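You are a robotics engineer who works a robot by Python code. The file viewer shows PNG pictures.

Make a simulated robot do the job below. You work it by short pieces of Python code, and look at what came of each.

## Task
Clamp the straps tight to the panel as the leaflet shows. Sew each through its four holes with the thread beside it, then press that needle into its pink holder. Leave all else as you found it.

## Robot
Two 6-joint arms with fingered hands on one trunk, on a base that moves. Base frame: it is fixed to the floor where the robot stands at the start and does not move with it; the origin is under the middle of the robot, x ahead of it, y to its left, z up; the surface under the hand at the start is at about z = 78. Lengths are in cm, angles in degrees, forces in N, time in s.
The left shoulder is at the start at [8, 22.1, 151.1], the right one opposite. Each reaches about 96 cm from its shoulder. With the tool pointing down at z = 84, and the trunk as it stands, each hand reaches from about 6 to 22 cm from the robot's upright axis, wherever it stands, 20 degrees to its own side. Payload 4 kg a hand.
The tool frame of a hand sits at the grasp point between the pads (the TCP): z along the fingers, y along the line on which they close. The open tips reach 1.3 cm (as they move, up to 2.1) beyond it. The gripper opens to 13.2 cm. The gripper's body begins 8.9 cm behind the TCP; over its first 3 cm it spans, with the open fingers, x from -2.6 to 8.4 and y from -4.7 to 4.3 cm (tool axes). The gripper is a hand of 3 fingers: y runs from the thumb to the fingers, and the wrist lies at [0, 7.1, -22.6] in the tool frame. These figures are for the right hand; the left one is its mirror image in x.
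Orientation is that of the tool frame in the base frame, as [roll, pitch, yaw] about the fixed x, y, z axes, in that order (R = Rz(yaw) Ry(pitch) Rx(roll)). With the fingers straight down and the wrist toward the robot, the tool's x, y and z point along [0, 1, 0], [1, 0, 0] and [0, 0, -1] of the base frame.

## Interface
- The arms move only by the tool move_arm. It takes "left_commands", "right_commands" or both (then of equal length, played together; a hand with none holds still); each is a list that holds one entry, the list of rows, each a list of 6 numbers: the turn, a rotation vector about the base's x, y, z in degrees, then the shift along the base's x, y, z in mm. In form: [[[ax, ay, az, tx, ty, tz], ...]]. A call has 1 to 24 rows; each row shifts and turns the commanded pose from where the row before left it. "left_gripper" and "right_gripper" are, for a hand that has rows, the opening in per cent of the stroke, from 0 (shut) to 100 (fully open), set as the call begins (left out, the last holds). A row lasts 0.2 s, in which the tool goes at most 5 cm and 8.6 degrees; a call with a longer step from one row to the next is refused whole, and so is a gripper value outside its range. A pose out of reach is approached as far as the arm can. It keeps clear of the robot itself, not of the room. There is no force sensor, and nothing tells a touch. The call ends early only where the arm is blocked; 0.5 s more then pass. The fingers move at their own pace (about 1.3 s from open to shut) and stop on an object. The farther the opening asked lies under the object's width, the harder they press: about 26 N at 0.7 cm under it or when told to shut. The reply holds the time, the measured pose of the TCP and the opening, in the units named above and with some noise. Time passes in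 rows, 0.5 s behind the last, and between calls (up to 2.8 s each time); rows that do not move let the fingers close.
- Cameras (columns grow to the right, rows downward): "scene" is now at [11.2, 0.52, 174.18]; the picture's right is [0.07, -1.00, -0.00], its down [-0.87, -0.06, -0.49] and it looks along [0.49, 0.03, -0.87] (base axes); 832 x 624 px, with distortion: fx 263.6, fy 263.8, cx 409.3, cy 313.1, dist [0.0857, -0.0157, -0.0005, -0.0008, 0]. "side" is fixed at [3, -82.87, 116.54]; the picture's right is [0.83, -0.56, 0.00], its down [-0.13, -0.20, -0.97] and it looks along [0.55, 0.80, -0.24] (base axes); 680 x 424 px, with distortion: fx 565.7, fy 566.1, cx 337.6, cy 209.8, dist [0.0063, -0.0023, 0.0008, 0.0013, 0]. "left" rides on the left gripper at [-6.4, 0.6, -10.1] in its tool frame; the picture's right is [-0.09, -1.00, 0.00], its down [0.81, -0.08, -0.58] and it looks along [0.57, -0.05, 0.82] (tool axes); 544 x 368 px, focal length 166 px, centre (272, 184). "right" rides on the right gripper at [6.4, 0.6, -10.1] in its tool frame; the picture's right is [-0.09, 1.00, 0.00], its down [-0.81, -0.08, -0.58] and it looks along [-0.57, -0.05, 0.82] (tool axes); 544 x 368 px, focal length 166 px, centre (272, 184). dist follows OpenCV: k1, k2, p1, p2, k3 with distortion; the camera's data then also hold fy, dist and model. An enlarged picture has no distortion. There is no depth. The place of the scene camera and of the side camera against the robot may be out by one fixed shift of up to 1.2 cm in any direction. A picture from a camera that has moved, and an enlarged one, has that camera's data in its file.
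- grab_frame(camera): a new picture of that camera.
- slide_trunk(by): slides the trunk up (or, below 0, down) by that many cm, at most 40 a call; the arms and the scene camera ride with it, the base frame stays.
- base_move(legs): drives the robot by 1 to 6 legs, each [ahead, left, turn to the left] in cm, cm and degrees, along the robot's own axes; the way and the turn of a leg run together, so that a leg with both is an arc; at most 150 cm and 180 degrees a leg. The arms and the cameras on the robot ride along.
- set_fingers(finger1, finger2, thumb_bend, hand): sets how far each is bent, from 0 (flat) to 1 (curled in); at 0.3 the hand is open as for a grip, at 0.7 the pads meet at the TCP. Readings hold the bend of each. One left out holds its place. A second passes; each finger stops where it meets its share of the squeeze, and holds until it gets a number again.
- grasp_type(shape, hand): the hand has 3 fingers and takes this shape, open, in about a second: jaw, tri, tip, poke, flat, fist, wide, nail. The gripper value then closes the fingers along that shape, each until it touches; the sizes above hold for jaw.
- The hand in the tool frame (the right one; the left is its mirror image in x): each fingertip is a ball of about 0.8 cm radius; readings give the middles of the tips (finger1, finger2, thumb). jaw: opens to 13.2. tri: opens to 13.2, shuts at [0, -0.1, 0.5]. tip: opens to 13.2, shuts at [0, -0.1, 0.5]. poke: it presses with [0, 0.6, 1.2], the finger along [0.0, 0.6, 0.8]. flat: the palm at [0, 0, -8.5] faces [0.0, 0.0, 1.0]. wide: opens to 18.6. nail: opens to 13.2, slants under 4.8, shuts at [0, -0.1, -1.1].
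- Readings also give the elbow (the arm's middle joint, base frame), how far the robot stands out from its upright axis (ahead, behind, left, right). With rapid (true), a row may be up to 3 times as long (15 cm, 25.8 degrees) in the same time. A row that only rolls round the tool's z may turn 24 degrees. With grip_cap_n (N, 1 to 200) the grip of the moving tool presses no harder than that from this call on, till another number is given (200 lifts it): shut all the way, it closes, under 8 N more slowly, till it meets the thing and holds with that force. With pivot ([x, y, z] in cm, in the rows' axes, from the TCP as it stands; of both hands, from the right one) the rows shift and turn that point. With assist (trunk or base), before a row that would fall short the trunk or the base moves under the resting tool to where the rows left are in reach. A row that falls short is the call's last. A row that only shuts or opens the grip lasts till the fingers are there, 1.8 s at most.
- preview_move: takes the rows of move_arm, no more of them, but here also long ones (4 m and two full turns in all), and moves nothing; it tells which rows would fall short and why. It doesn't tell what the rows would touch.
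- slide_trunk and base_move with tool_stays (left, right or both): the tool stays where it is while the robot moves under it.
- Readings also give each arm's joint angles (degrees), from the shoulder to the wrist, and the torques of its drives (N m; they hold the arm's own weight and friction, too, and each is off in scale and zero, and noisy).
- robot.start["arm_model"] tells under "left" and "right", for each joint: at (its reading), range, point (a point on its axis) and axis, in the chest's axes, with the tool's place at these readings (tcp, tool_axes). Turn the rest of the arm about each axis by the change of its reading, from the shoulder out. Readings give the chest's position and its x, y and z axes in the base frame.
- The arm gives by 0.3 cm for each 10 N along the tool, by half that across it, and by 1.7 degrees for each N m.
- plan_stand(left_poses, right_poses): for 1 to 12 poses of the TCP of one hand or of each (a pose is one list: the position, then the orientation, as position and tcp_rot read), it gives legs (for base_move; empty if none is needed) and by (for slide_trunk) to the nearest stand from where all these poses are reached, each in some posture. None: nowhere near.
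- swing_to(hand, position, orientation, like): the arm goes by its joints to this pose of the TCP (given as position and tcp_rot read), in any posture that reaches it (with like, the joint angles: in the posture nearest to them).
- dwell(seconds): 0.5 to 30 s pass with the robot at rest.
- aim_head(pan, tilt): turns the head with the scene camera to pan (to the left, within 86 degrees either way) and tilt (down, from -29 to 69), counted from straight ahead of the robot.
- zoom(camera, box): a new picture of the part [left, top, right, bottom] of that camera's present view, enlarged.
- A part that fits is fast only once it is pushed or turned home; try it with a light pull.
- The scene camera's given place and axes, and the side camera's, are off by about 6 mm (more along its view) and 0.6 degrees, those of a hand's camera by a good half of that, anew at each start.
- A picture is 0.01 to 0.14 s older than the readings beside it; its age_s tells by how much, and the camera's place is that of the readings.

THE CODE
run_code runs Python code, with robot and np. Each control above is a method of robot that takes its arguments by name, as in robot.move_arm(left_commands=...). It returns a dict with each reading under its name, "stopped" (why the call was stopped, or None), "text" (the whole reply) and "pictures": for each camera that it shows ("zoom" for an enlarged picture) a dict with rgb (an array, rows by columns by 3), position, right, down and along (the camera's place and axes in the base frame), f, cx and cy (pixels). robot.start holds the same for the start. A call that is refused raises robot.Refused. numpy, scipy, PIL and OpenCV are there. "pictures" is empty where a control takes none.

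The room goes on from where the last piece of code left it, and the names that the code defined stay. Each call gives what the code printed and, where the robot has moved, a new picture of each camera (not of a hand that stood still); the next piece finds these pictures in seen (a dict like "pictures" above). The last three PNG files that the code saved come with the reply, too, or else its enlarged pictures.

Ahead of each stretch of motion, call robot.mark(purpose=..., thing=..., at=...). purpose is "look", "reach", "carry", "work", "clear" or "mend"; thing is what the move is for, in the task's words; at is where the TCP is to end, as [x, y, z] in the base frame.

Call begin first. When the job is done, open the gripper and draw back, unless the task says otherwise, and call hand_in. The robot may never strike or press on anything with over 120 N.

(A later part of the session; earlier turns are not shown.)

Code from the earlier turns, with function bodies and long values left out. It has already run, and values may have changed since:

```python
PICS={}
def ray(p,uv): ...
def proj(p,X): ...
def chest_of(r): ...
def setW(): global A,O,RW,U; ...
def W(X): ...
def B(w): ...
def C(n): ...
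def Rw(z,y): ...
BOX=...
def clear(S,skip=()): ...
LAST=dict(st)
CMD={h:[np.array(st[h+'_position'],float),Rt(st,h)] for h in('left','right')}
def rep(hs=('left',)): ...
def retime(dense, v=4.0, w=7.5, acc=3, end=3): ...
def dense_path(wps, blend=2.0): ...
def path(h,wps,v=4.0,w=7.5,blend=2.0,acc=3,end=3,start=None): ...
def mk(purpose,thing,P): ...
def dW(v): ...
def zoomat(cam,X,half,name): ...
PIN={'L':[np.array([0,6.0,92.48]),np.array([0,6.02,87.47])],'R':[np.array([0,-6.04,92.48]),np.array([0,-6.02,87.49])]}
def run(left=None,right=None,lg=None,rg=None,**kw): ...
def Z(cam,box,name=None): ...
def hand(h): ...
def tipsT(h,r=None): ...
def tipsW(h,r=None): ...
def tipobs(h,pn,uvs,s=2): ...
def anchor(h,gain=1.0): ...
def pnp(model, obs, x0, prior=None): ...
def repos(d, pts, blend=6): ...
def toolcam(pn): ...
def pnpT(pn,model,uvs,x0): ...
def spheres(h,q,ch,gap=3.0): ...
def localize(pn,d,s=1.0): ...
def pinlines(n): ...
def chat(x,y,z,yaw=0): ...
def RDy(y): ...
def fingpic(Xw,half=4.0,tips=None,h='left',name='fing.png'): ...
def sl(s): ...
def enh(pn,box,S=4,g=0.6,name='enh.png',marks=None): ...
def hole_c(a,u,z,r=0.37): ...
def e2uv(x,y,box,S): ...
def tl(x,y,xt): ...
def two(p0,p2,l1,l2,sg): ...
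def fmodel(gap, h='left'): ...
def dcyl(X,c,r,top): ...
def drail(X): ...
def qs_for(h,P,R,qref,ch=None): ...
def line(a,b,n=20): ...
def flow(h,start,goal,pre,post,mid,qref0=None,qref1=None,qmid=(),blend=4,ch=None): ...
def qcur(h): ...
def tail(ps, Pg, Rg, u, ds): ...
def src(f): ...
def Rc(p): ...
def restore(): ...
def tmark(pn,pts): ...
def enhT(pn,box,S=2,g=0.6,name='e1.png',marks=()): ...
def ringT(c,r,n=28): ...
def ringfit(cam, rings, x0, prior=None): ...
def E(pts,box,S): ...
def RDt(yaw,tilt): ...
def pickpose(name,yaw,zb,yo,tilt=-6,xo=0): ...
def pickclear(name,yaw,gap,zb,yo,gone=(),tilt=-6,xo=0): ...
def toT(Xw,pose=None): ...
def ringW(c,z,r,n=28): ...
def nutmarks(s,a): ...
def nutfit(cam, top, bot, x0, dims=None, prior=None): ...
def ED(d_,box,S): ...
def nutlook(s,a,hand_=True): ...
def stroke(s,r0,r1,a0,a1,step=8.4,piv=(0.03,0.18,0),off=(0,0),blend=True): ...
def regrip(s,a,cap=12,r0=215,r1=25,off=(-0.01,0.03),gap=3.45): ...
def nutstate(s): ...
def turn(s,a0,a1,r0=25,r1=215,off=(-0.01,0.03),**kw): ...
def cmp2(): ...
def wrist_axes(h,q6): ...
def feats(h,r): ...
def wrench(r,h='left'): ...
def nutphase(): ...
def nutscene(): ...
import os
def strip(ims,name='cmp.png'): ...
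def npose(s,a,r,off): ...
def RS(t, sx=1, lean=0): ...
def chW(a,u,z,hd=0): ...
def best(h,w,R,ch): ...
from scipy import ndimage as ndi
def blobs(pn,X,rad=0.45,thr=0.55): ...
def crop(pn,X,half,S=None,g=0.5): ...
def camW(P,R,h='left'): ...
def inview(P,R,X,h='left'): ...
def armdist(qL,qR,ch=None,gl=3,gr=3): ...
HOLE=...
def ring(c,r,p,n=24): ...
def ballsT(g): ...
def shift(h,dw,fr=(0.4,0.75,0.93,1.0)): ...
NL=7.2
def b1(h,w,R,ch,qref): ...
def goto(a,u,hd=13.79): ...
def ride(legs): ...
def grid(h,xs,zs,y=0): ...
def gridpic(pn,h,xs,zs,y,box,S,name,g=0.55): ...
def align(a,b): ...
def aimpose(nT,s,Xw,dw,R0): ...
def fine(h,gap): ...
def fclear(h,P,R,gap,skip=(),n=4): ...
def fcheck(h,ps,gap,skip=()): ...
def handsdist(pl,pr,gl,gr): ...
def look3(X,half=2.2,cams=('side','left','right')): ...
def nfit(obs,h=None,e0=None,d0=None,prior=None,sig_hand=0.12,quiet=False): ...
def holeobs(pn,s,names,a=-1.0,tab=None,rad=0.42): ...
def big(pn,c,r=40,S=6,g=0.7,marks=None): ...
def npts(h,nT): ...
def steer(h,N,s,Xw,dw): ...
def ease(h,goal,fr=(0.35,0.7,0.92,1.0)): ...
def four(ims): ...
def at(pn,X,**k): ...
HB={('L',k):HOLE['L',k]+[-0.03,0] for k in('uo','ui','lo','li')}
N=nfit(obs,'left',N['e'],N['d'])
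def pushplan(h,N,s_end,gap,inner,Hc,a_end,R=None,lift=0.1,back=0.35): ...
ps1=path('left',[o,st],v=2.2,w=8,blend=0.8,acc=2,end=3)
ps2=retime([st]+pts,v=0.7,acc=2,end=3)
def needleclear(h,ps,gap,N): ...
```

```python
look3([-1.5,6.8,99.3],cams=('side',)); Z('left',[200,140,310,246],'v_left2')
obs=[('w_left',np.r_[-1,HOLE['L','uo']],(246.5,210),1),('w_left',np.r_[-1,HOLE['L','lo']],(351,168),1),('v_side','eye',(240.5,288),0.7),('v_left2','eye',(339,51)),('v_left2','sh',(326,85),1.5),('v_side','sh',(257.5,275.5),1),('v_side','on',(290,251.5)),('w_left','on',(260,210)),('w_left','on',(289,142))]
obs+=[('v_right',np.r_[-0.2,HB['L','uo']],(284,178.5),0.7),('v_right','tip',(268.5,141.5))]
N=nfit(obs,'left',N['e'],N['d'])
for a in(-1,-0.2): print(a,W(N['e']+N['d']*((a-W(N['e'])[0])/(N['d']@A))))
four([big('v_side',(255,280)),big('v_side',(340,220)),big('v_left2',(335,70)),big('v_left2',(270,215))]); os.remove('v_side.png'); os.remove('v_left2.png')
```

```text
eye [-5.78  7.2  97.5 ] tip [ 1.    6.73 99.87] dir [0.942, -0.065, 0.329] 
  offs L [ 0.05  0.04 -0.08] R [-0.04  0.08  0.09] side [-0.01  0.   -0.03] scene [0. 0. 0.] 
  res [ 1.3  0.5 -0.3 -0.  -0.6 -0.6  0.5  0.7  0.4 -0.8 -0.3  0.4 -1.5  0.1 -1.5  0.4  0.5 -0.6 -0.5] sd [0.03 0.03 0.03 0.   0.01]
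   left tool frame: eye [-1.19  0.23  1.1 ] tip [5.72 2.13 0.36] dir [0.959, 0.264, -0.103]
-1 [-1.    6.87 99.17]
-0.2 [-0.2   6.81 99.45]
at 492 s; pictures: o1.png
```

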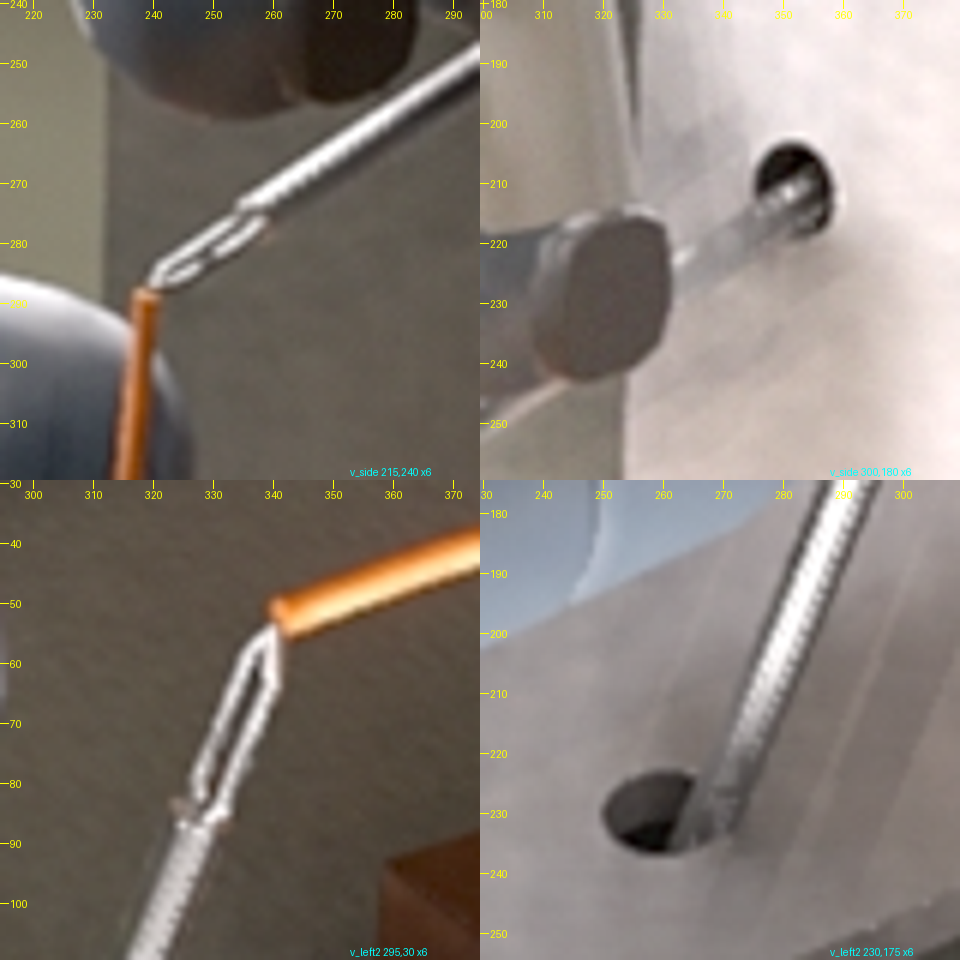

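```python
BALL={'left':np.array([1.2,0.73,0.5]),'right':np.array([-1.2,0.73,0.5])}
def pushline(h,N,s_end,gap,a_end,R=None,off=0.18,back=0.4,lift=0.12):
    """poses for pushing the needle's end along its own line with the inner fingertip"""
    P0,R0=CMD[h]; dcmd=P0-(hand(h)[0]+N['off'][h]); R=R0 if R is None else R
    ball=BALL[h]+[0,gap/2,0]; E_=N['e']+s_end*N['d']; d=N['d']*(1 if s_end==0 else -1)
    up=np.array([0,0,1.])-d*d[2]; up/=np.linalg.norm(up); sg=1 if d[2]>0 else -1
    L=(a_end-W(E_)[0])/(d@A)
    pose=lambda l:(E_+d*(l-0.84)+up*sg*(-off+lift*max(l,0)/L)-R@ball+dcmd,R)
    return pose(-back),pose(L)
st,en=pushline('left',N,0,2.2,-2.7)
P0,R0=CMD['left']; o=(P0+A*((st[0]-P0)@A-0.2),R0)
ps1=path('left',[o,st],v=2.2,w=8,blend=0.8,acc=2,end=3)
dd=dense_path([tuple(CMD['left']),o,st],0.8); print(needleclear('left',dd[::max(1,len(dd)//14)],2.2,N)); fcheck('left',ps1+line(st,en),2.2)
mk('mend','left needle through hole 1',st[0])
run(left=ps1); rep()
look3([-4,6.8,98.3],cams=('side',)); Z('left',[200,140,310,246],'v_left2'); zoomat('scene',B([-4,7,98.5]),2,'v_scene')
```

```text
[(0.05, 'fing'), (0.2, 'fing'), (0.36, 'fing'), (0.52, 'fing'), (0.67, 'fing'), (0.83, 'fing'), (0.98, 'fing'), (1.06, 'fing'), (1.04, 'fing'), (0.92, 'fing'), (0.69, 'fing'), (0.5, 'fing'), (0.35, 'fing'), (0.24, 'fing'), (0.18, 'fing'), (0.18, 'fing'), (0.17, 'fing')]
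  fine left [(1.4, 'sL', 'hub', 24), (1.6, 'nutL', 'thumb', 23), (1.7, 'pan', 'hub', 24), (2.0, 'gL', 'hub', 24), (2.1, 'redL', 'thumb', 24)]
left t 493.6 W [-8.03  8.8  95.68] meas-cmd [ 0.04  0.1  -0.09] [-0.1  0.1 -0.1] gap 2.18 q [   1.    9.   96.   15. -101.  -88.]
at 494 s; pictures: scene, left, side, v_side.png, v_left2.png, v_scene.png
```

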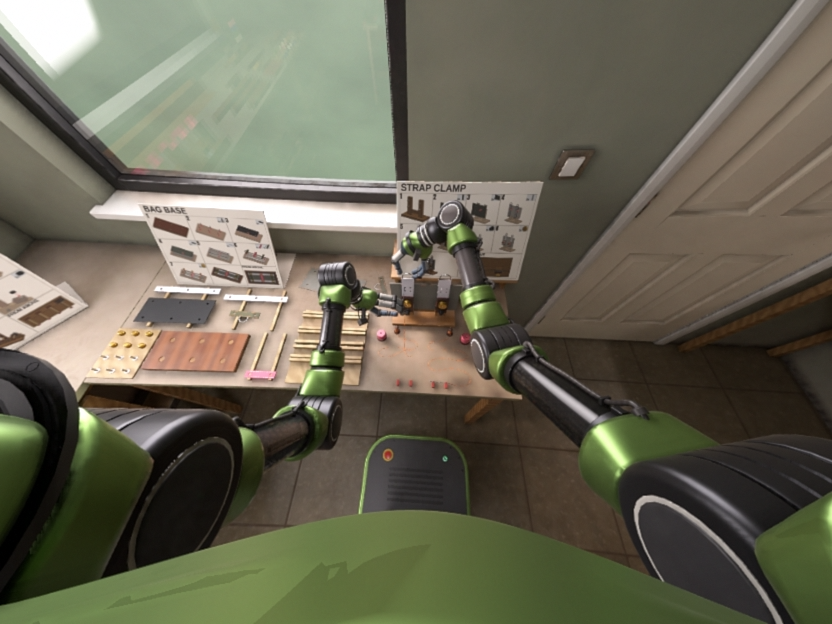

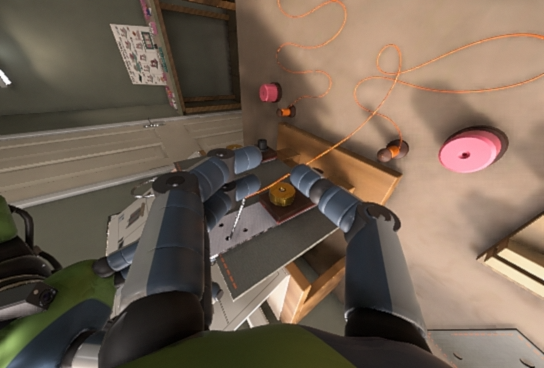

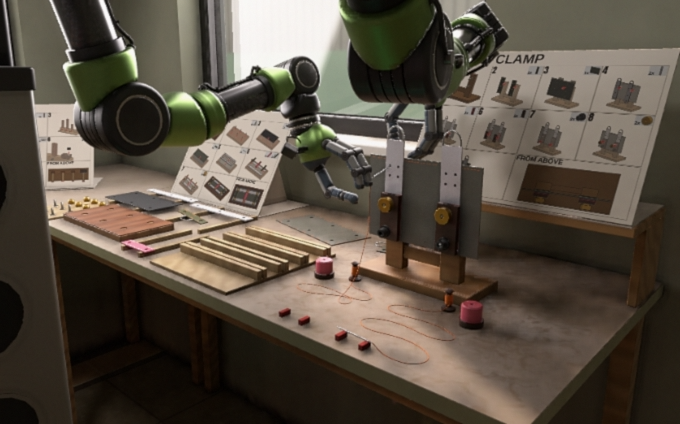

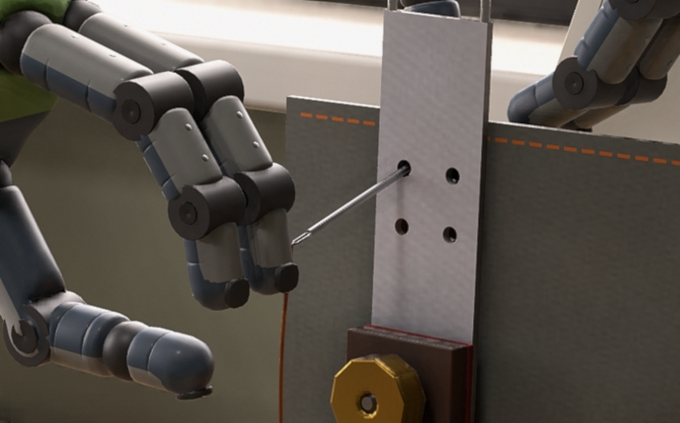

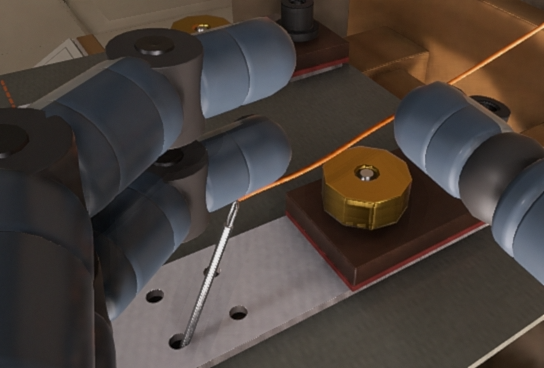

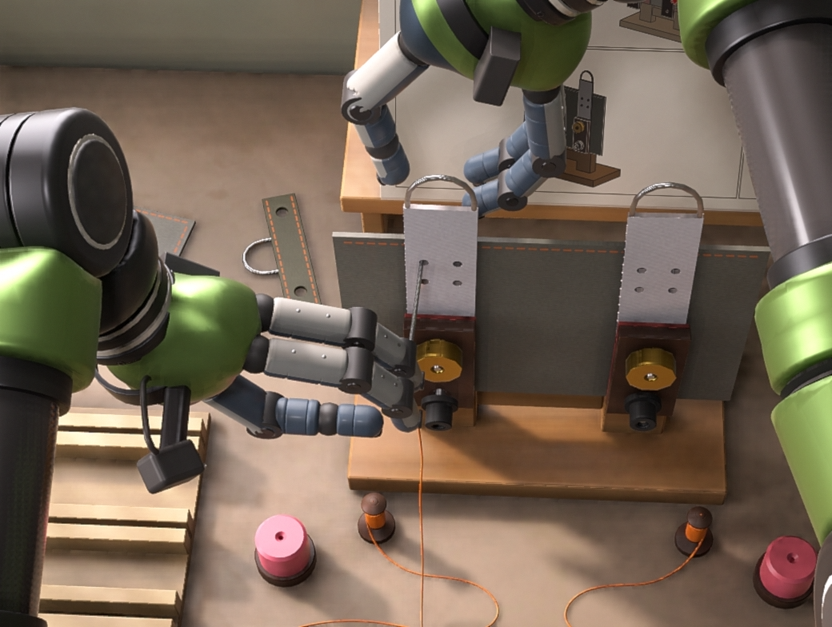

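```python
obs=[('v_left2',np.r_[-1,HOLE['L','uo']],(178,341.5),1),('v_left2',np.r_[-1,HOLE['L','lo']],(238,312.5),1),('v_left2',np.r_[-1,HOLE['L','ui']],(154.5,296),1),('v_side','eye',(291.5,245),1),('v_left2','eye',(236.5,202)),('v_left2','sh',(227.5,227),1.5),('v_side','sh',(310,232.5),1),('v_side','on',(390,178)),('v_left2','on',(186,340)),('v_right',np.r_[-0.2,HB['L','uo']],(284,178.5),0.7),('v_right','tip',(268.5,141.5))]
N=nfit(obs,'left',N['e'],N['d'])
def pushcheck(h,N,s_end,gap):
    Pm,Rm=hand(h); c=Pm+N['off'][h]+Rm@(BALL[h]+[0,gap/2,0]); E_=N['e']+s_end*N['d']; d=N['d']*(1 if s_end==0 else -1)
    up=np.array([0,0,1.])-d*d[2]; up/=np.linalg.norm(up); lat=np.cross(up,d); lat*=np.sign(lat@U)
    print('ball rel. end: along',round((c-E_)@d,2),'up',round((c-E_)@up,2),'left',round((c-E_)@lat,2)); return c
c=pushcheck('left',N,0,2.18); nd=np.array([N['e']+s*N['d'] for s in np.linspace(-2.4,NL,25)])
four([at('v_side',c,r=60,S=4,marks=[ring(c,0.85,C('v_side')),nd]),at('v_left2',c-N['off']['left'],r=80,S=3,marks=[ring(c-N['off']['left'],0.85,C('v_left2')),nd-N['off']['left']]),at('v_scene',c,r=60,S=4,marks=[ring(c,0.85,C('v_scene')),nd])])
```

```text
eye [-5.72  7.26 97.5 ] tip [ 1.04  6.71 99.91] dir [0.939, -0.076, 0.335] 
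  offs L [-0.06 -0.03 -0.08] R [-0.04  0.08  0.09] side [-0.01  0.01  0.01] scene [0. 0. 0.] 
  res [ 0.3 -0.2 -0.4  0.5  0.7  0.5  0.5 -0.4  0.6 -0.3  0.  -0.1 -0.8  0.3  0.4 -1.3  0.   0.5 -0.1 -0.6] sd [0.03 0.03 0.02 0.   0.01]
   left tool frame: eye [2.44 2.27 0.23] tip [ 9.33  4.26 -0.46] dir [0.956, 0.276, -0.096]
ball rel. end: along -1.34 up -0.16 left -0.06
at 494 s; pictures: o1.png
```

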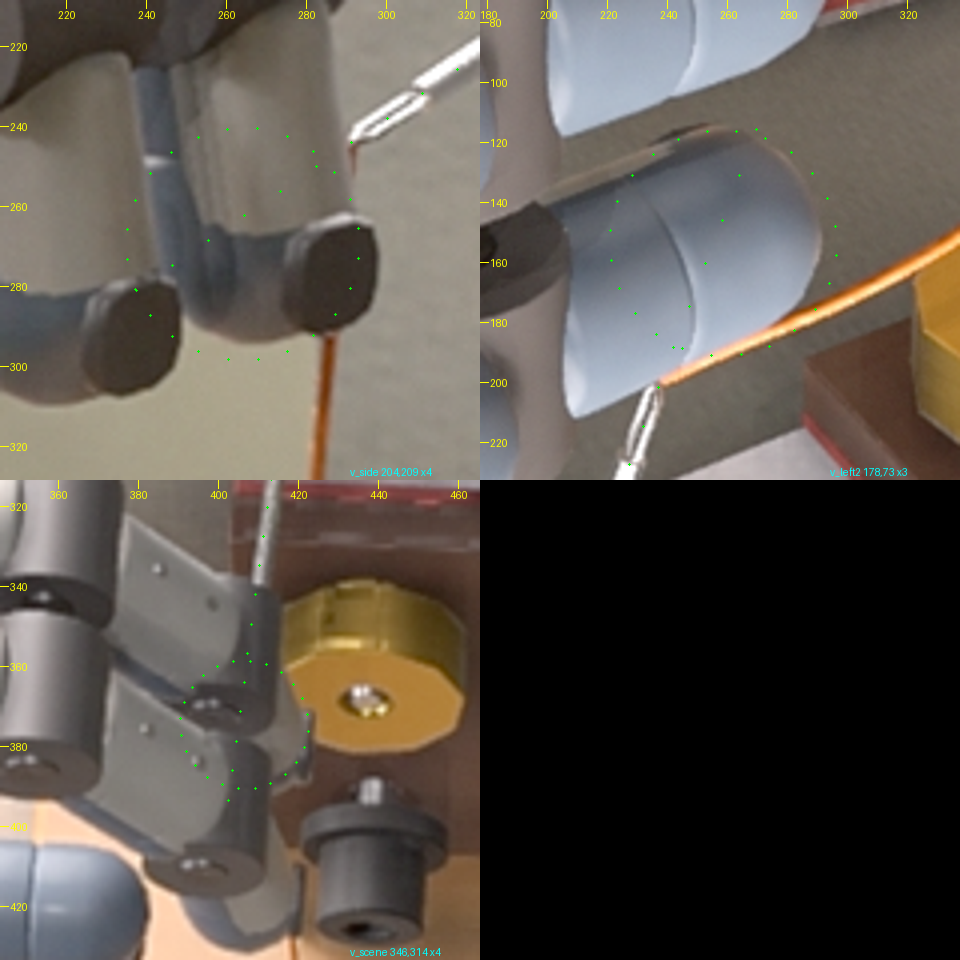

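```python
def pushline(h,N,s_end,gap,a_end,R=None,off=0.2,back=0.4,lift=0.12,tool='thumb',along=0.35):
    P0,R0=CMD[h]; dcmd=P0-(hand(h)[0]+N['off'][h]); R=R0 if R is None else R
    ball=(np.array([0,-gap/2-0.87,0.37])+along*np.array([0,-0.66,-0.75])) if tool=='thumb' else BALL[h]+[0,gap/2,0]+along*np.array([0,0.73,-0.68])
    E_=N['e']+s_end*N['d']; d=N['d']*(1 if s_end==0 else -1)
    up=np.array([0,0,1.])-d*d[2]; up/=np.linalg.norm(up); sg=1 if d[2]>0 else -1
    L=(a_end-W(E_)[0])/(d@A)
    pose=lambda l:(E_+d*(l-0.82)+up*sg*(-off+lift*max(l,0)/L)-R@ball+dcmd,R)
    return pose(-back),pose(L)
BALL={'left':np.array([1.2,0.78,0.5]),'right':np.array([-1.2,0.78,0.5])}
st,en=pushline('left',N,0,2.18,-2.75)
P0,R0=CMD['left']; o=(st[0]-N['d']*0.8,R0)
ps1=path('left',[o,st],v=2.0,w=8,blend=0.5,acc=2,end=2); ps2=retime(line(st,en),v=0.65,acc=1,end=3)
dd=dense_path([tuple(CMD['left']),o,st],0.5); print(needleclear('left',dd[::max(1,len(dd)//14)],2.2,N)); fcheck('left',ps1+ps2,2.2); print([W(p[0]) for p in ps1+ps2])
```

```text
[(0.27, 'fing'), (0.24, 'fing'), (0.37, 'fing'), (0.69, 'fing'), (1.11, 'fing'), (1.57, 'thumb'), (1.23, 'thumb'), (1.1, 'thumb'), (0.96, 'thumb'), (0.8, 'thumb'), (0.62, 'thumb'), (0.55, 'thumb'), (0.48, 'thumb'), (0.42, 'thumb'), (0.35, 'thumb'), (0.29, 'thumb'), (0.22, 'thumb')]
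  fine left [(0.3, 'sL', 'hub', 10), (0.9, 'pan', 'fing', 10), (1.4, 'gL', 'fing', 10), (3.1, 'nutL', 'thumb', 6), (3.4, 'redL', 'thumb', 8)]
[array([-7.99,  8.21, 96.33]), array([-7.83,  7.22, 97.46]), array([-7.56,  6.26, 98.57]), array([-6.91,  6.14, 98.89]), array([-6.36,  6.09, 99.11]), array([-5.8 ,  6.05, 99.32]), array([-5.25,  6.  , 99.54]), array([-4.7 ,  5.96, 99.76]), array([-4.15,  5.91, 99.98]), array([ -3.78,   5.88, 100.12]), array([ -3.6 ,   5.87, 100.19])]
at 494 s; pictures: none, as the robot has not moved
```

```python
mk('work','left needle through hole 1',en[0])
run(left=ps1+ps2); rep(); print(wrench(LAST))
look3([-1.5,6.8,99.3],cams=('side',)); Z('left',[232,122,342,228],'v_left2'); Z('right',[222,112,332,218],'v_right')
```

```text
left t 496.2 W [ -3.6    5.94 100.09] meas-cmd [ 0.    0.07 -0.1 ] [-0.1  0.1 -0.1] gap 2.18 q [  -3.   17.   92.   15. -105.  -83.]
(array([-0.37, -0.11]), array([ 0.05, -0.08, -0.14]))
at 497 s; pictures: scene, left, side, v_side.png, v_left2.png, v_right.png
```

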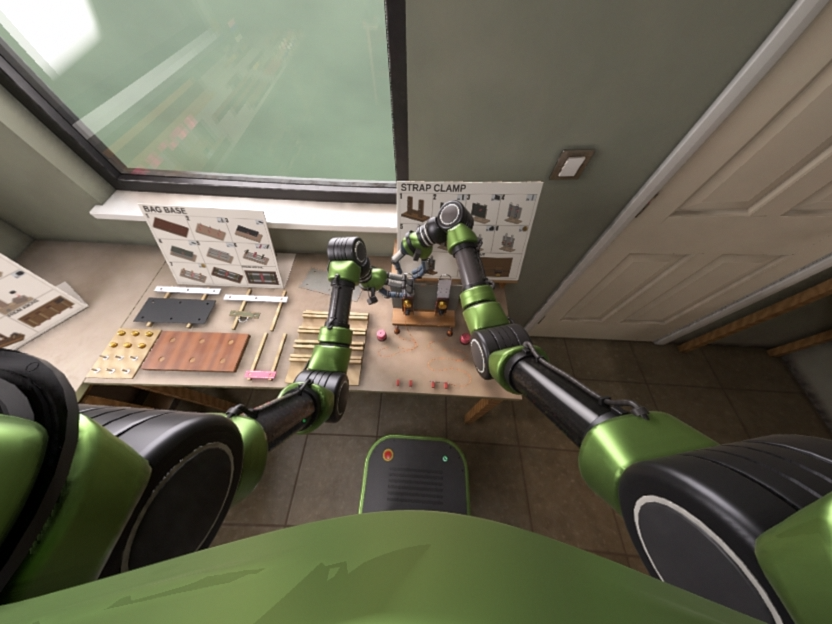

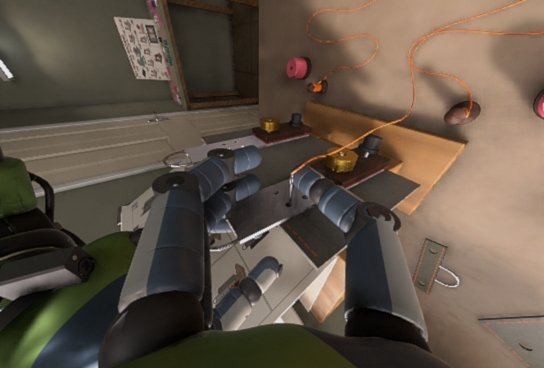

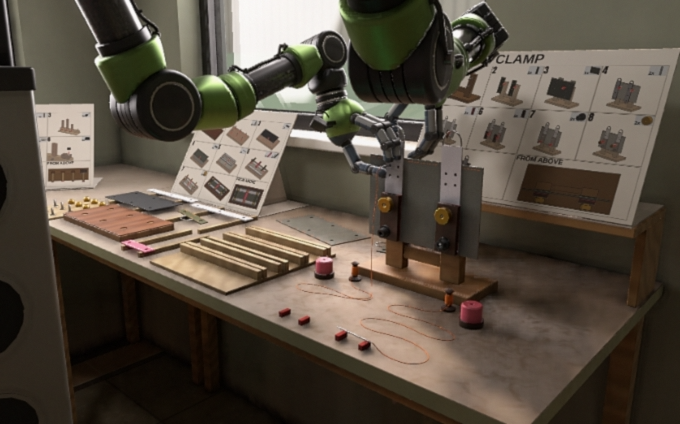

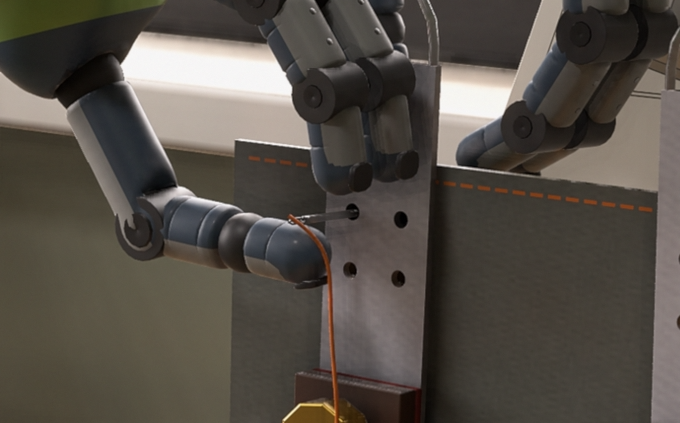

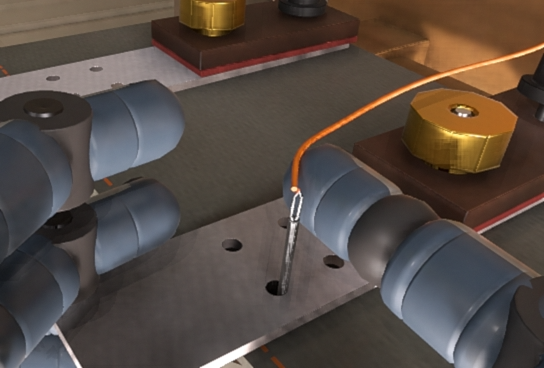

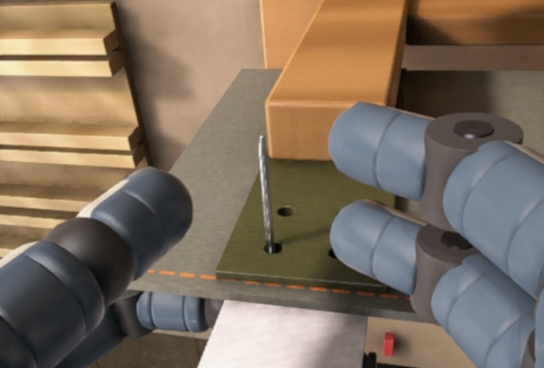

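```python
look3([-1.5,6.8,99.3],cams=('side',)); Z('left',[232,122,342,228],'v_left2'); Z('right',[222,112,332,218],'v_right')
four([big('v_side',(320,215)),big('v_right',(265,160)),big('v_left2',(295,205)),big('v_right',(275,235))])
for f in('v_side','v_left2','v_right'): os.remove(f+'.png')
```

```text
at 500 s; pictures: o1.png
```

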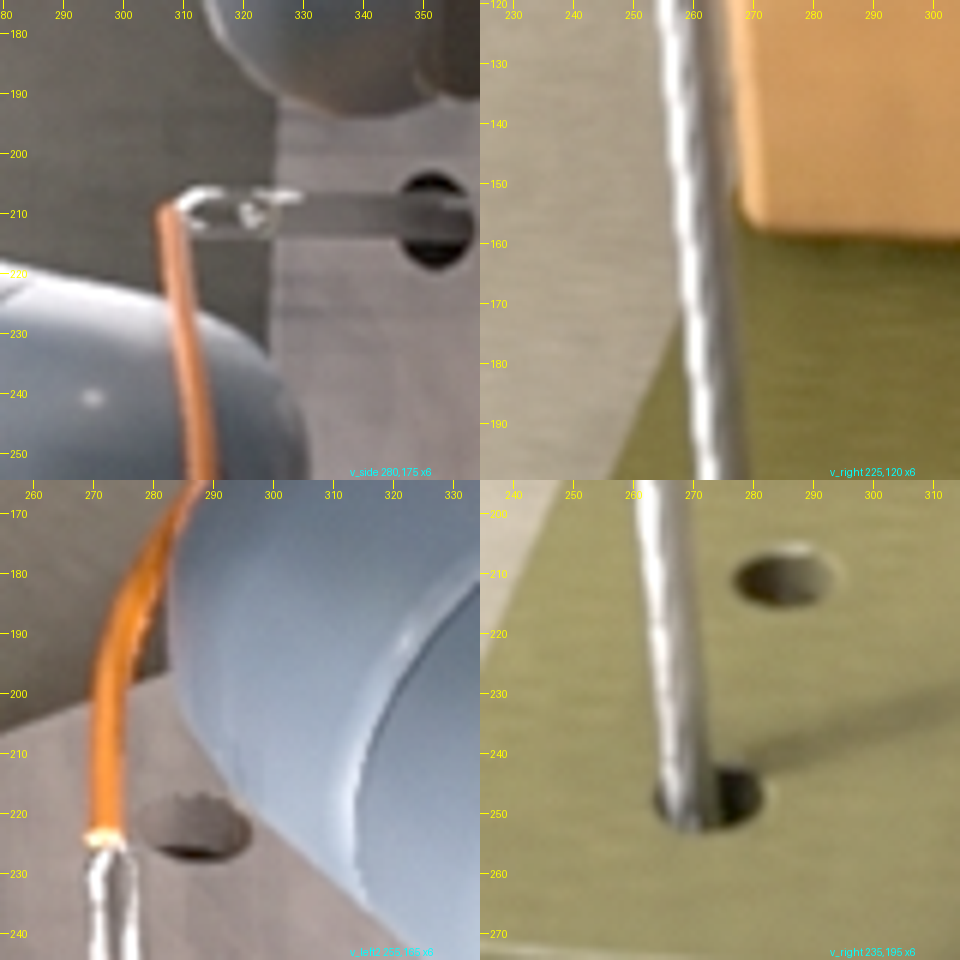

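```python
look3([-1.5,6.8,99.3],cams=('side',)); Z('left',[232,122,342,228],'v_left2'); Z('right',[222,112,332,218],'v_right')
```

```text
at 504 s; pictures: v_side.png, v_left2.png, v_right.png
```

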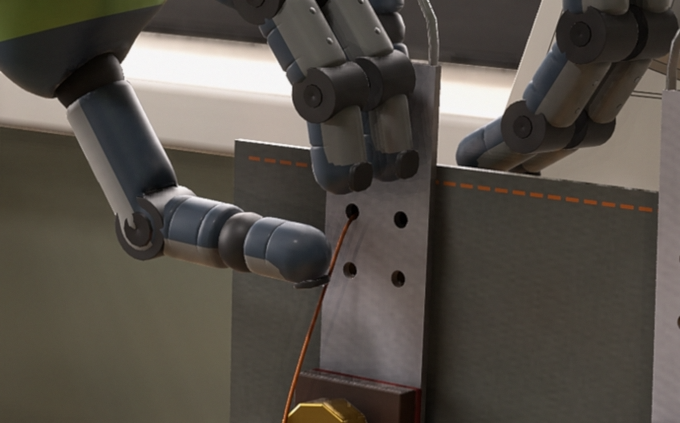

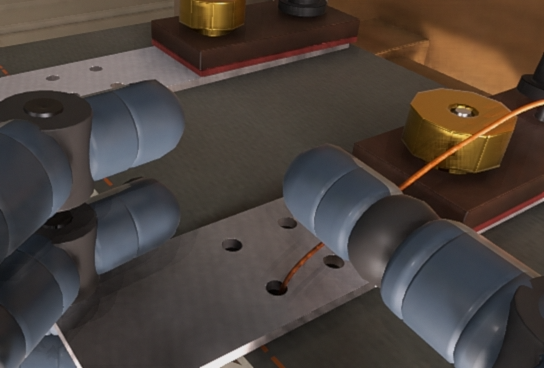

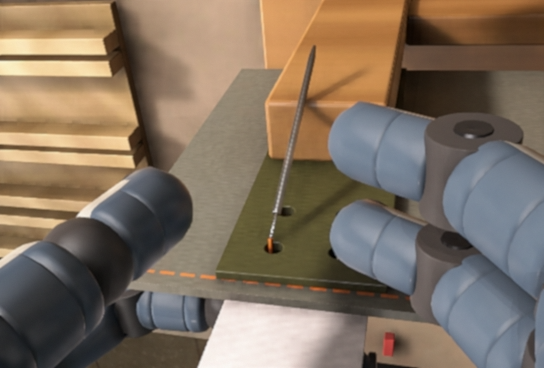

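```python
Z('right',[222,112,332,218],'w_right'); Z('side',[330,150,520,320],'w_side')
```

```text
at 507 s; pictures: w_right.png, w_side.png
```

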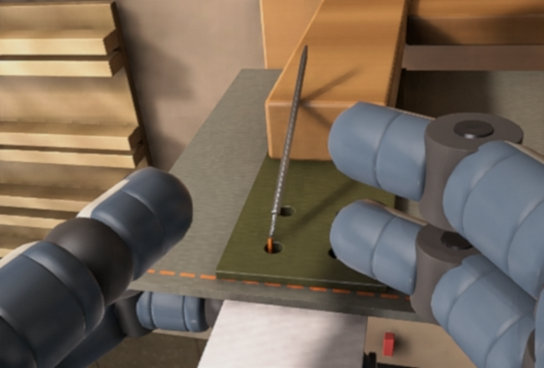

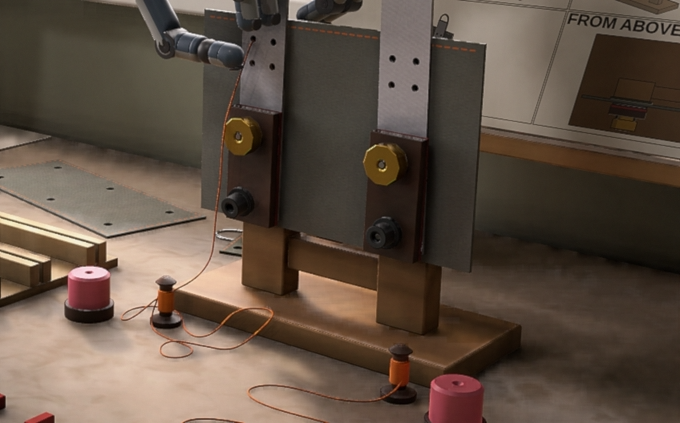

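```python
Z('right',[232,122,322,212],'v_right'); zoomat('side',B([-3,8,90]),9,'w_side'); zoomat('scene',B([-3,8,90]),6,'w_scene')
```

```text
at 511 s; pictures: v_right.png, w_side.png, w_scene.png
```

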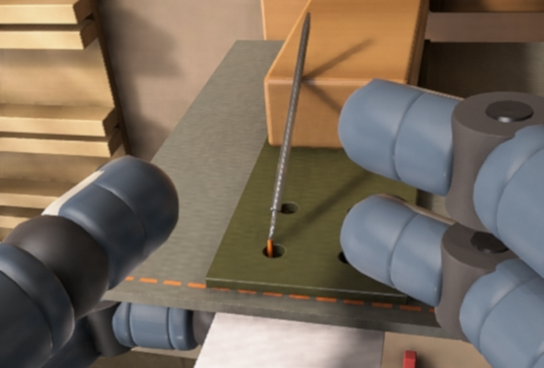

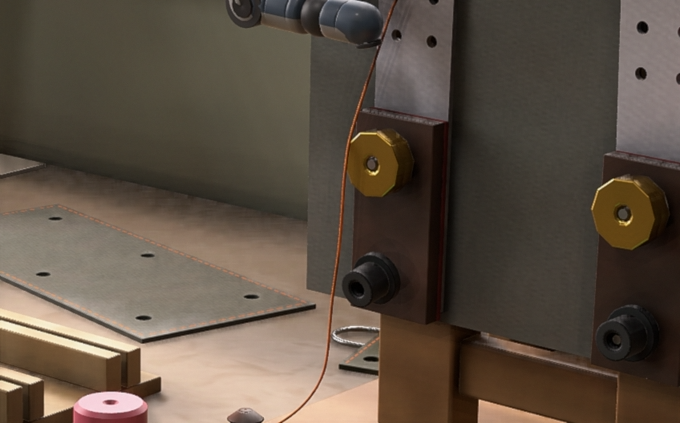

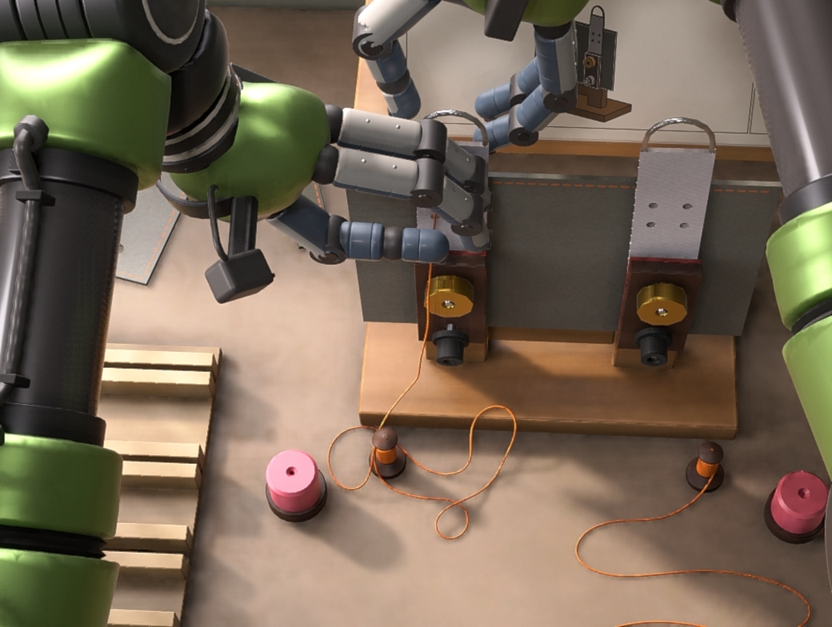

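```python
zoomat('side',B([-8,8,79.5]),4,'w_side2'); zoomat('scene',B([-8,8,79.5]),4,'w_scene2'); zoomat('left',B([-8,8,79.5]),6,'w_left2')
```

```text
at 514 s; pictures: w_side2.png, w_scene2.png, w_left2.png
```

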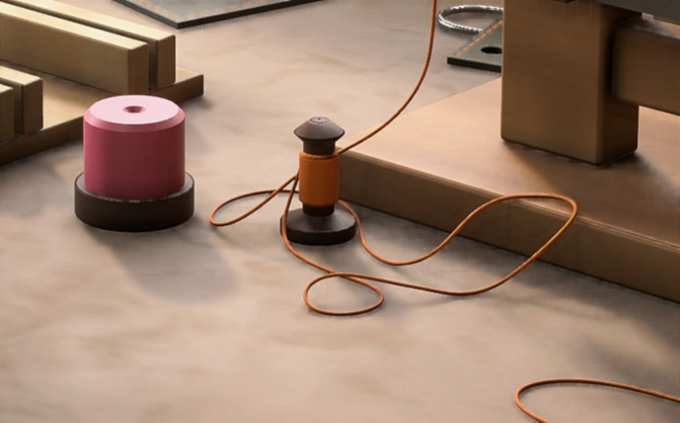

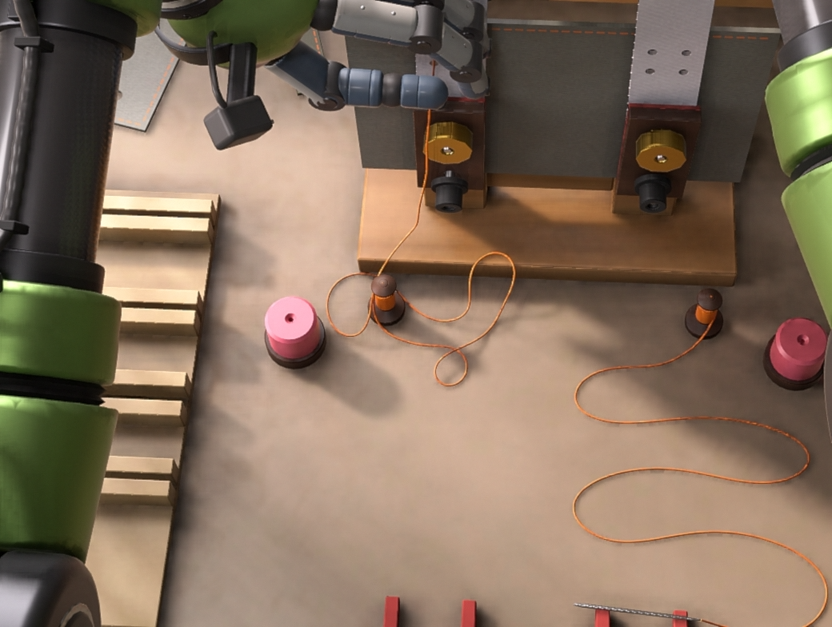

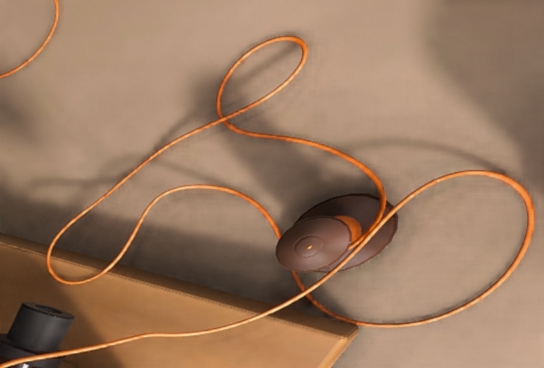

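```python
import cv2
def tmask(pn):
    a=np.asarray(PICS[pn]['rgb']).astype(np.float32); r,g,b=a[...,0],a[...,1],a[...,2]
    o=(r-b)/(r+b+20)-0.6*np.abs(g-(0.45*r+0.35*b))/(r+20)
    return ndi.gaussian_filter(o,0.8)-ndi.median_filter(o,15)
def trace(pns,z,a0,u0,r=1.5,st=0.04):
    aa,uu=np.meshgrid(np.arange(a0-r,a0+r,st),np.arange(u0-r,u0+r,st),indexing='ij'); X=B([0,0,z])+aa.reshape(-1,1)*A+uu.reshape(-1,1)*U; sc=0
    for pn,m in pns:
        uv=proj(C(pn),X); sc=sc+np.clip(ndi.map_coordinates(m,[uv[:,1],uv[:,0]],order=1),0,0.2)
    i=sc.argmax(); return np.array([aa.ravel()[i],uu.ravel()[i],z]),round(float(sc[i]),2)
zoomat('side',B([-3,8,92]),6,'w_side'); zoomat('scene',B([-3,8,92]),4,'w_scene'); zoomat('left',B([-3,8,91]),5,'w_left')
ms=[(pn,tmask(pn)) for pn in('w_side','w_scene','w_left')]
a0,u0=-1.8,7.0
for z in np.arange(97,84,-1.0):
    w,s=trace(ms,z,a0,u0,0.7); a0,u0=w[:2]; print(w,s)
Z('right',[232,122,322,212],'v_right')
os.remove('w_scene.png')
```

```text
[-1.42  6.82 97.  ] 0.23
[-1.68  7.52 96.  ] 0.24
[-2.3  7.5 95. ] 0.26
[-2.28  7.84 94.  ] 0.39
[-2.42  7.22 93.  ] 0.28
[-2.12  7.12 92.  ] 0.28
[-1.46  7.22 91.  ] 0.21
[-0.88  7.28 90.  ] 0.22
[-0.22  7.34 89.  ] 0.26
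[-0.32  7.44 88.  ] 0.27
[-0.3  7.5 87. ] 0.22
[-0.68  7.68 86.  ] 0.25
[-0.46  7.58 85.  ] 0.33
at 521 s; pictures: w_side.png, w_left.png, v_right.png
```

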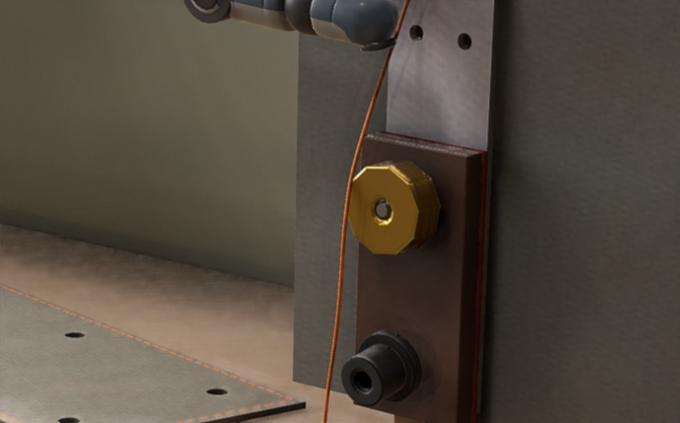

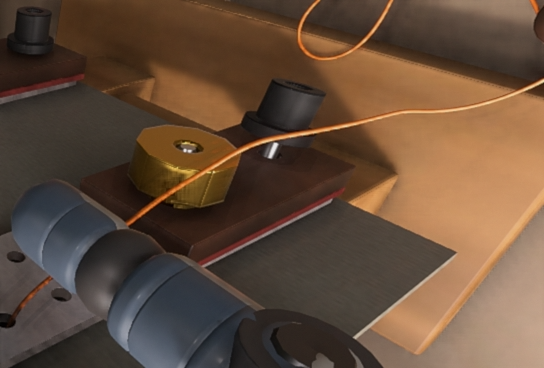

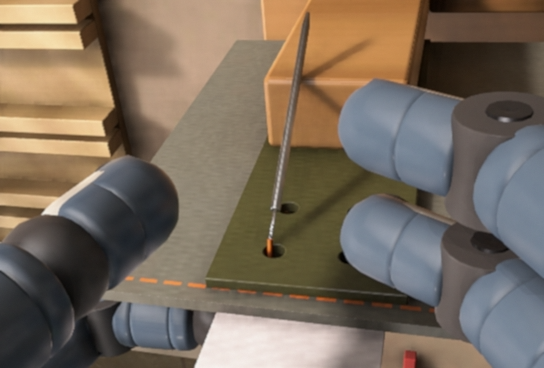

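```python
def poly3(pa,ptsa,pb,ptsb):
    Pb=np.array(ptsb,float); t=np.r_[0,np.cumsum(np.linalg.norm(np.diff(Pb,axis=0),axis=1))]; tt=np.linspace(0,t[-1],400); Q=np.c_[np.interp(tt,t,Pb[:,0]),np.interp(tt,t,Pb[:,1])]
    ca,cb=C(pa),C(pb); rb=[ray(cb,q) for q in Q]; out=[]
    for p in ptsa:
        o,d=ray(ca,p); best_=None
        for o2,d2 in rb:
            n=np.cross(d,d2); e=abs((o2-o)@n)/np.linalg.norm(n)
            if best_ is None or e<best_[0]: best_=(e,o+d*(np.cross(o2-o,d2)@n)/(n@n))
        out.append(W(best_[1])); print(p,out[-1],round(best_[0],2))
    return np.array(out)
TH=poly3('w_side',[(395,35),(380,88),(365,130),(353,170),(346,215),(341,270),(335,340),(326,420)],'w_left',[(15,312),(50,280),(128,225),(170,193),(215,166),(245,146),(300,133),(360,123),(410,112),(460,110),(500,98),(543,80)])
obs=[('v_right',np.r_[-0.2,HB['L','uo']],(273,251.5),0.7),('v_right',np.r_[-0.2,HB['L','lo']],(289,208.5),1),('v_right','tip',(307,13)),('v_right','eye',(270,240)),('v_right','sh',(274.5,210),1.5)]
def edge_prior(e,d,x):
    w=W(e); dw=RW.T@d; p=np.array([2.0-w[0],94.4-w[2]]); v=np.array([dw[0],dw[2]]); v/=np.linalg.norm(v)
    return [((v[0]*p[1]-v[1]*p[0])+0.13)/0.05]
NB=nfit(obs,'right',B([0.1,6.8,99.1]),dW([0.4,0,-0.9]),prior=edge_prior)
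```

```text
(395, 35) [-1.94  6.85 97.49] 0.0
(380, 88) [-2.51  6.94 95.93] 0.01
(365, 130) [-3.07  7.04 94.71] 0.01
(353, 170) [-3.49  7.15 93.53] 0.01
(346, 215) [-3.77  7.16 92.17] 0.02
(341, 270) [-3.86  7.24 90.46] 0.01
(335, 340) [-3.76  7.49 88.18] 0.01
(326, 420) [-3.63  7.88 85.51] 0.02
eye [-0.11  6.86 98.93] tip [ 3.1   7.1  92.49] dir [0.446, 0.034, -0.894] 
  offs L [-0.  0. -0.] R [-0.06  0.07  0.04] side [0. 0. 0.] scene [0. 0. 0.] 
  res [ 0.4  0.  -0.7  0.1 -0.  -0.  -0.  -0.5  0.1  0.8 -0. ] sd [0.08 0.03 0.09 0.01 0.02]
   right tool frame: eye [-2.9   0.09  3.34] tip [0.63 1.54 9.44] dir [0.491, 0.201, 0.848]
at 524 s; pictures: none, as the robot has not moved
```

```python
for zc,pit in ((96.2,20),(96.4,20),(96.2,10),(96.0,15)):
    a_=np.interp(zc,TH[::-1,2],TH[::-1,0]); u_=np.interp(zc,TH[::-1,2],TH[::-1,1])
    Rt_=Rw([np.cos(np.radians(pit)),0,-np.sin(np.radians(pit))],[0,1,0]); Pt=B([a_,u_,zc])-Rt_@[0,-0.1,0.38]
    print(zc,pit,W(Pt),fclear('left',Pt,Rt_,2.0),fclear('left',Pt,Rt_,-0.5,n=3))
print(best('left',W(Pt),Rt_,chest_of(LAST)),qcur('left'))
for yaw in (0,20,35):
    Rt_=Rw([np.cos(np.radians(20))*np.cos(np.radians(yaw)),-np.cos(np.radians(20))*np.sin(np.radians(yaw)),-np.sin(np.radians(20))],[np.sin(np.radians(yaw)),np.cos(np.radians(yaw)),0]); Pt=B([-2.41,6.92,96.2])-Rt_@[0,-0.1,0.38]
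    print(yaw,best('left',W(Pt),Rt_,chest_of(LAST)),fclear('left',Pt,Rt_,2.0),fclear('left',Pt,Rt_,-0.5,n=3))
```

```text
96.2 20 [-2.77  7.03 96.33] [(0.0, 'pan', 'fing'), (0.4, 'redL', 'fing'), (0.4, 'sL', 'fing'), (0.8, 'gL', 'fing')] [(-0.1, 'sL', 'fing'), (0.0, 'pan', 'fing'), (-0.0, 'redL', 'fing')]
96.4 20 [-2.69  7.02 96.53] [(-0.0, 'pan', 'fing'), (0.3, 'sL', 'fing'), (0.5, 'redL', 'fing'), (0.7, 'gL', 'fing')] [(-0.1, 'sL', 'fing'), (-0.0, 'pan', 'fing'), (0.2, 'redL', 'fing')]
96.2 10 [-2.78  7.03 96.27] [(0.3, 'pan', 'fing'), (0.3, 'redL', 'fing'), (0.4, 'sL', 'thumb'), (1.0, 'gL', 'fing')] [(-0.0, 'redL', 'fing'), (-0.0, 'sL', 'fing'), (0.3, 'nutL', 'fing')]
96.0 15 [-2.85  7.04 96.1 ] [(0.2, 'pan', 'fing'), (0.3, 'redL', 'fing'), (0.5, 'sL', 'thumb'), (0.9, 'gL', 'fing')] [(-0.1, 'redL', 'fing'), (-0.1, 'sL', 'fing'), (0.1, 'nutL', 'fing')]
[(50, [-16, -12, 97, 73, -25, 23]), (15, [-16, -12, 97, -107, 25, -157])] [  -2.6   17.    92.5   15.3 -104.9  -83. ]
0 [(47, [-16, -11, 100, 59, -29, 40]), (32, [-16, -11, 100, -120, 29, -140])] [(0.0, 'pan', 'fing'), (0.4, 'redL', 'fing'), (0.4, 'sL', 'fing'), (0.8, 'gL', 'fing')] [(-0.1, 'sL', 'fing'), (0.0, 'pan', 'fing'), (-0.0, 'redL', 'fing')]
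20 [(50, [-2, -7, 97, 73, -60, 21]), (13, [-2, -7, 97, -107, 60, -159])] [(-0.4, 'pan', 'fing'), (-0.2, 'sL', 'fing'), (0.1, 'gL', 'fing'), (0.2, 'redL', 'fing')] [(-0.3, 'sL', 'fing'), (-0.1, 'pan', 'fing'), (-0.0, 'redL', 'fing')]
35 [(34, [4, -1, 90, 75, -81, 15]), (7, [4, -1, 90, -105, 81, -165])] [(-0.8, 'pan', 'fing'), (-0.6, 'sL', 'fing'), (-0.4, 'gL', 'fing'), (0.1, 'redL', 'fing')] [(-0.3, 'sL', 'fing'), (-0.2, 'pan', 'hub'), (-0.1, 'redL', 'fing')]
at 524 s; pictures: none, as the robot has not moved
```

```python
BOX.pop('nutL'); BOX.pop('nutR')
CYL={}
for s in 'LR':
    CYL['nut'+s]=(PIN[s][0][1],PIN[s][0][2],1.4,-3.56,-2.0); CYL['cap'+s]=(PIN[s][1][1],PIN[s][1][2],0.85,-3.7,-2.0); CYL['fl'+s]=(PIN[s][1][1],PIN[s][1][2],1.2,-2.95,-2.0)
_clear0=globals().get('_clear0',clear)
def clear(S,skip=()):
    out=_clear0(S,skip); Pw=W(S[0])
    for n,(u,z,r,a0,a1) in CYL.items():
        if n in skip: continue
        dr=np.maximum(0,np.hypot(Pw[:,1]-u,Pw[:,2]-z)-r); da=np.maximum(0,np.maximum(a0-Pw[:,0],Pw[:,0]-a1)); d=np.hypot(dr,da)-S[1]; i=d.argmin(); out.append((round(float(d[i]),1),n,S[2][i]))
    return sorted(out)
def Rfy(pit,yaw): 
    p,y=np.radians(pit),np.radians(yaw); return Rw([np.cos(p)*np.cos(y),-np.cos(p)*np.sin(y),-np.sin(p)],[np.sin(y),np.cos(y),0])
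for zc in (90.2,89.8,89.4):
  for pit,yaw in ((0,0),(0,20),(8,20),(0,35)):
    a_=np.interp(zc,TH[::-1,2],TH[::-1,0]); u_=np.interp(zc,TH[::-1,2],TH[::-1,1])
    Rt_=Rfy(pit,yaw); Pt=B([a_,u_,zc])-Rt_@[0,-0.1,0.38]
    print(zc,pit,yaw,fclear('left',Pt,Rt_,2.0,n=3),fclear('left',Pt,Rt_,-0.5,n=3),best('left',W(Pt),Rt_,chest_of(LAST))[0])
```

```text
90.2 0 0 [(0.1, 'nutL', 'thumb'), (0.9, 'flL', 'thumb'), (0.9, 'redL', 'thumb')] [(-0.0, 'nutL', 'fing'), (0.6, 'flL', 'fing'), (0.7, 'redL', 'fing')] (29, [-17, -8, 73, 135, -34, -50])
90.2 0 20 [(0.4, 'nutL', 'thumb'), (0.6, 'redL', 'fing'), (1.2, 'capL', 'thumb')] [(-0.1, 'nutL', 'fing'), (0.5, 'flL', 'fing'), (0.5, 'redL', 'fing')] (53, [-1, -4, 69, 104, -62, -29])
90.2 8 20 [(0.4, 'nutL', 'thumb'), (0.4, 'redL', 'fing'), (1.1, 'pan', 'fing')] [(-0.1, 'nutL', 'fing'), (0.3, 'redL', 'fing'), (0.6, 'flL', 'fing')] (56, [-1, -7, 77, 95, -59, -14])
90.2 0 35 [(0.1, 'redL', 'fing'), (0.7, 'nutL', 'thumb'), (0.8, 'sL', 'fing')] [(-0.2, 'nutL', 'fing'), (0.4, 'flL', 'fing'), (0.5, 'redL', 'fing')] (33, [6, 3, 61, 94, -82, -26])
89.8 0 0 [(0.4, 'nutL', 'thumb'), (0.6, 'flL', 'thumb'), (0.7, 'capL', 'thumb')] [(0.2, 'nutL', 'fing'), (0.5, 'flL', 'fing'), (0.6, 'capL', 'fing')] (28, [-17, -8, 72, 136, -34, -51])
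89.8 0 20 [(0.6, 'redL', 'fing'), (0.7, 'nutL', 'thumb'), (0.8, 'capL', 'thumb')] [(0.2, 'nutL', 'fing'), (0.3, 'flL', 'fing'), (0.5, 'capL', 'fing')] (53, [-1, -4, 68, 105, -62, -30])
89.8 8 20 [(0.5, 'redL', 'fing'), (0.7, 'nutL', 'thumb'), (0.8, 'capL', 'thumb')] [(0.1, 'nutL', 'fing'), (0.3, 'redL', 'fing'), (0.4, 'flL', 'fing')] (56, [-1, -6, 76, 95, -59, -14])
89.8 0 35 [(0.1, 'redL', 'fing'), (0.8, 'sL', 'fing'), (0.9, 'nutL', 'thumb')] [(0.1, 'nutL', 'fing'), (0.2, 'flL', 'fing'), (0.4, 'capL', 'fing')] (33, [7, 4, 59, 94, -82, -27])
89.4 0 0 [(0.3, 'capL', 'thumb'), (0.3, 'flL', 'thumb'), (0.8, 'nutL', 'thumb')] [(0.3, 'flL', 'thumb'), (0.4, 'capL', 'thumb'), (0.5, 'nutL', 'fing')] (28, [-17, -8, 71, 136, -35, -52])
89.4 0 20 [(0.4, 'capL', 'thumb'), (0.6, 'redL', 'fing'), (0.8, 'flL', 'thumb')] [(0.2, 'flL', 'fing'), (0.4, 'capL', 'fing'), (0.5, 'nutL', 'fing')] (52, [-1, -3, 67, 105, -63, -31])
89.4 8 20 [(0.4, 'capL', 'thumb'), (0.5, 'redL', 'fing'), (0.8, 'flL', 'thumb')] [(0.3, 'flL', 'fing'), (0.3, 'redL', 'fing'), (0.4, 'capL', 'thumb')] (56, [-1, -6, 75, 95, -59, -15])
89.4 0 35 [(0.2, 'redL', 'fing'), (0.7, 'capL', 'thumb'), (0.8, 'sL', 'fing')] [(0.0, 'flL', 'fing'), (0.3, 'capL', 'fing'), (0.4, 'nutL', 'fing')] (32, [7, 4, 58, 94, -83, -28])
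at 524 s; pictures: none, as the robot has not moved
```

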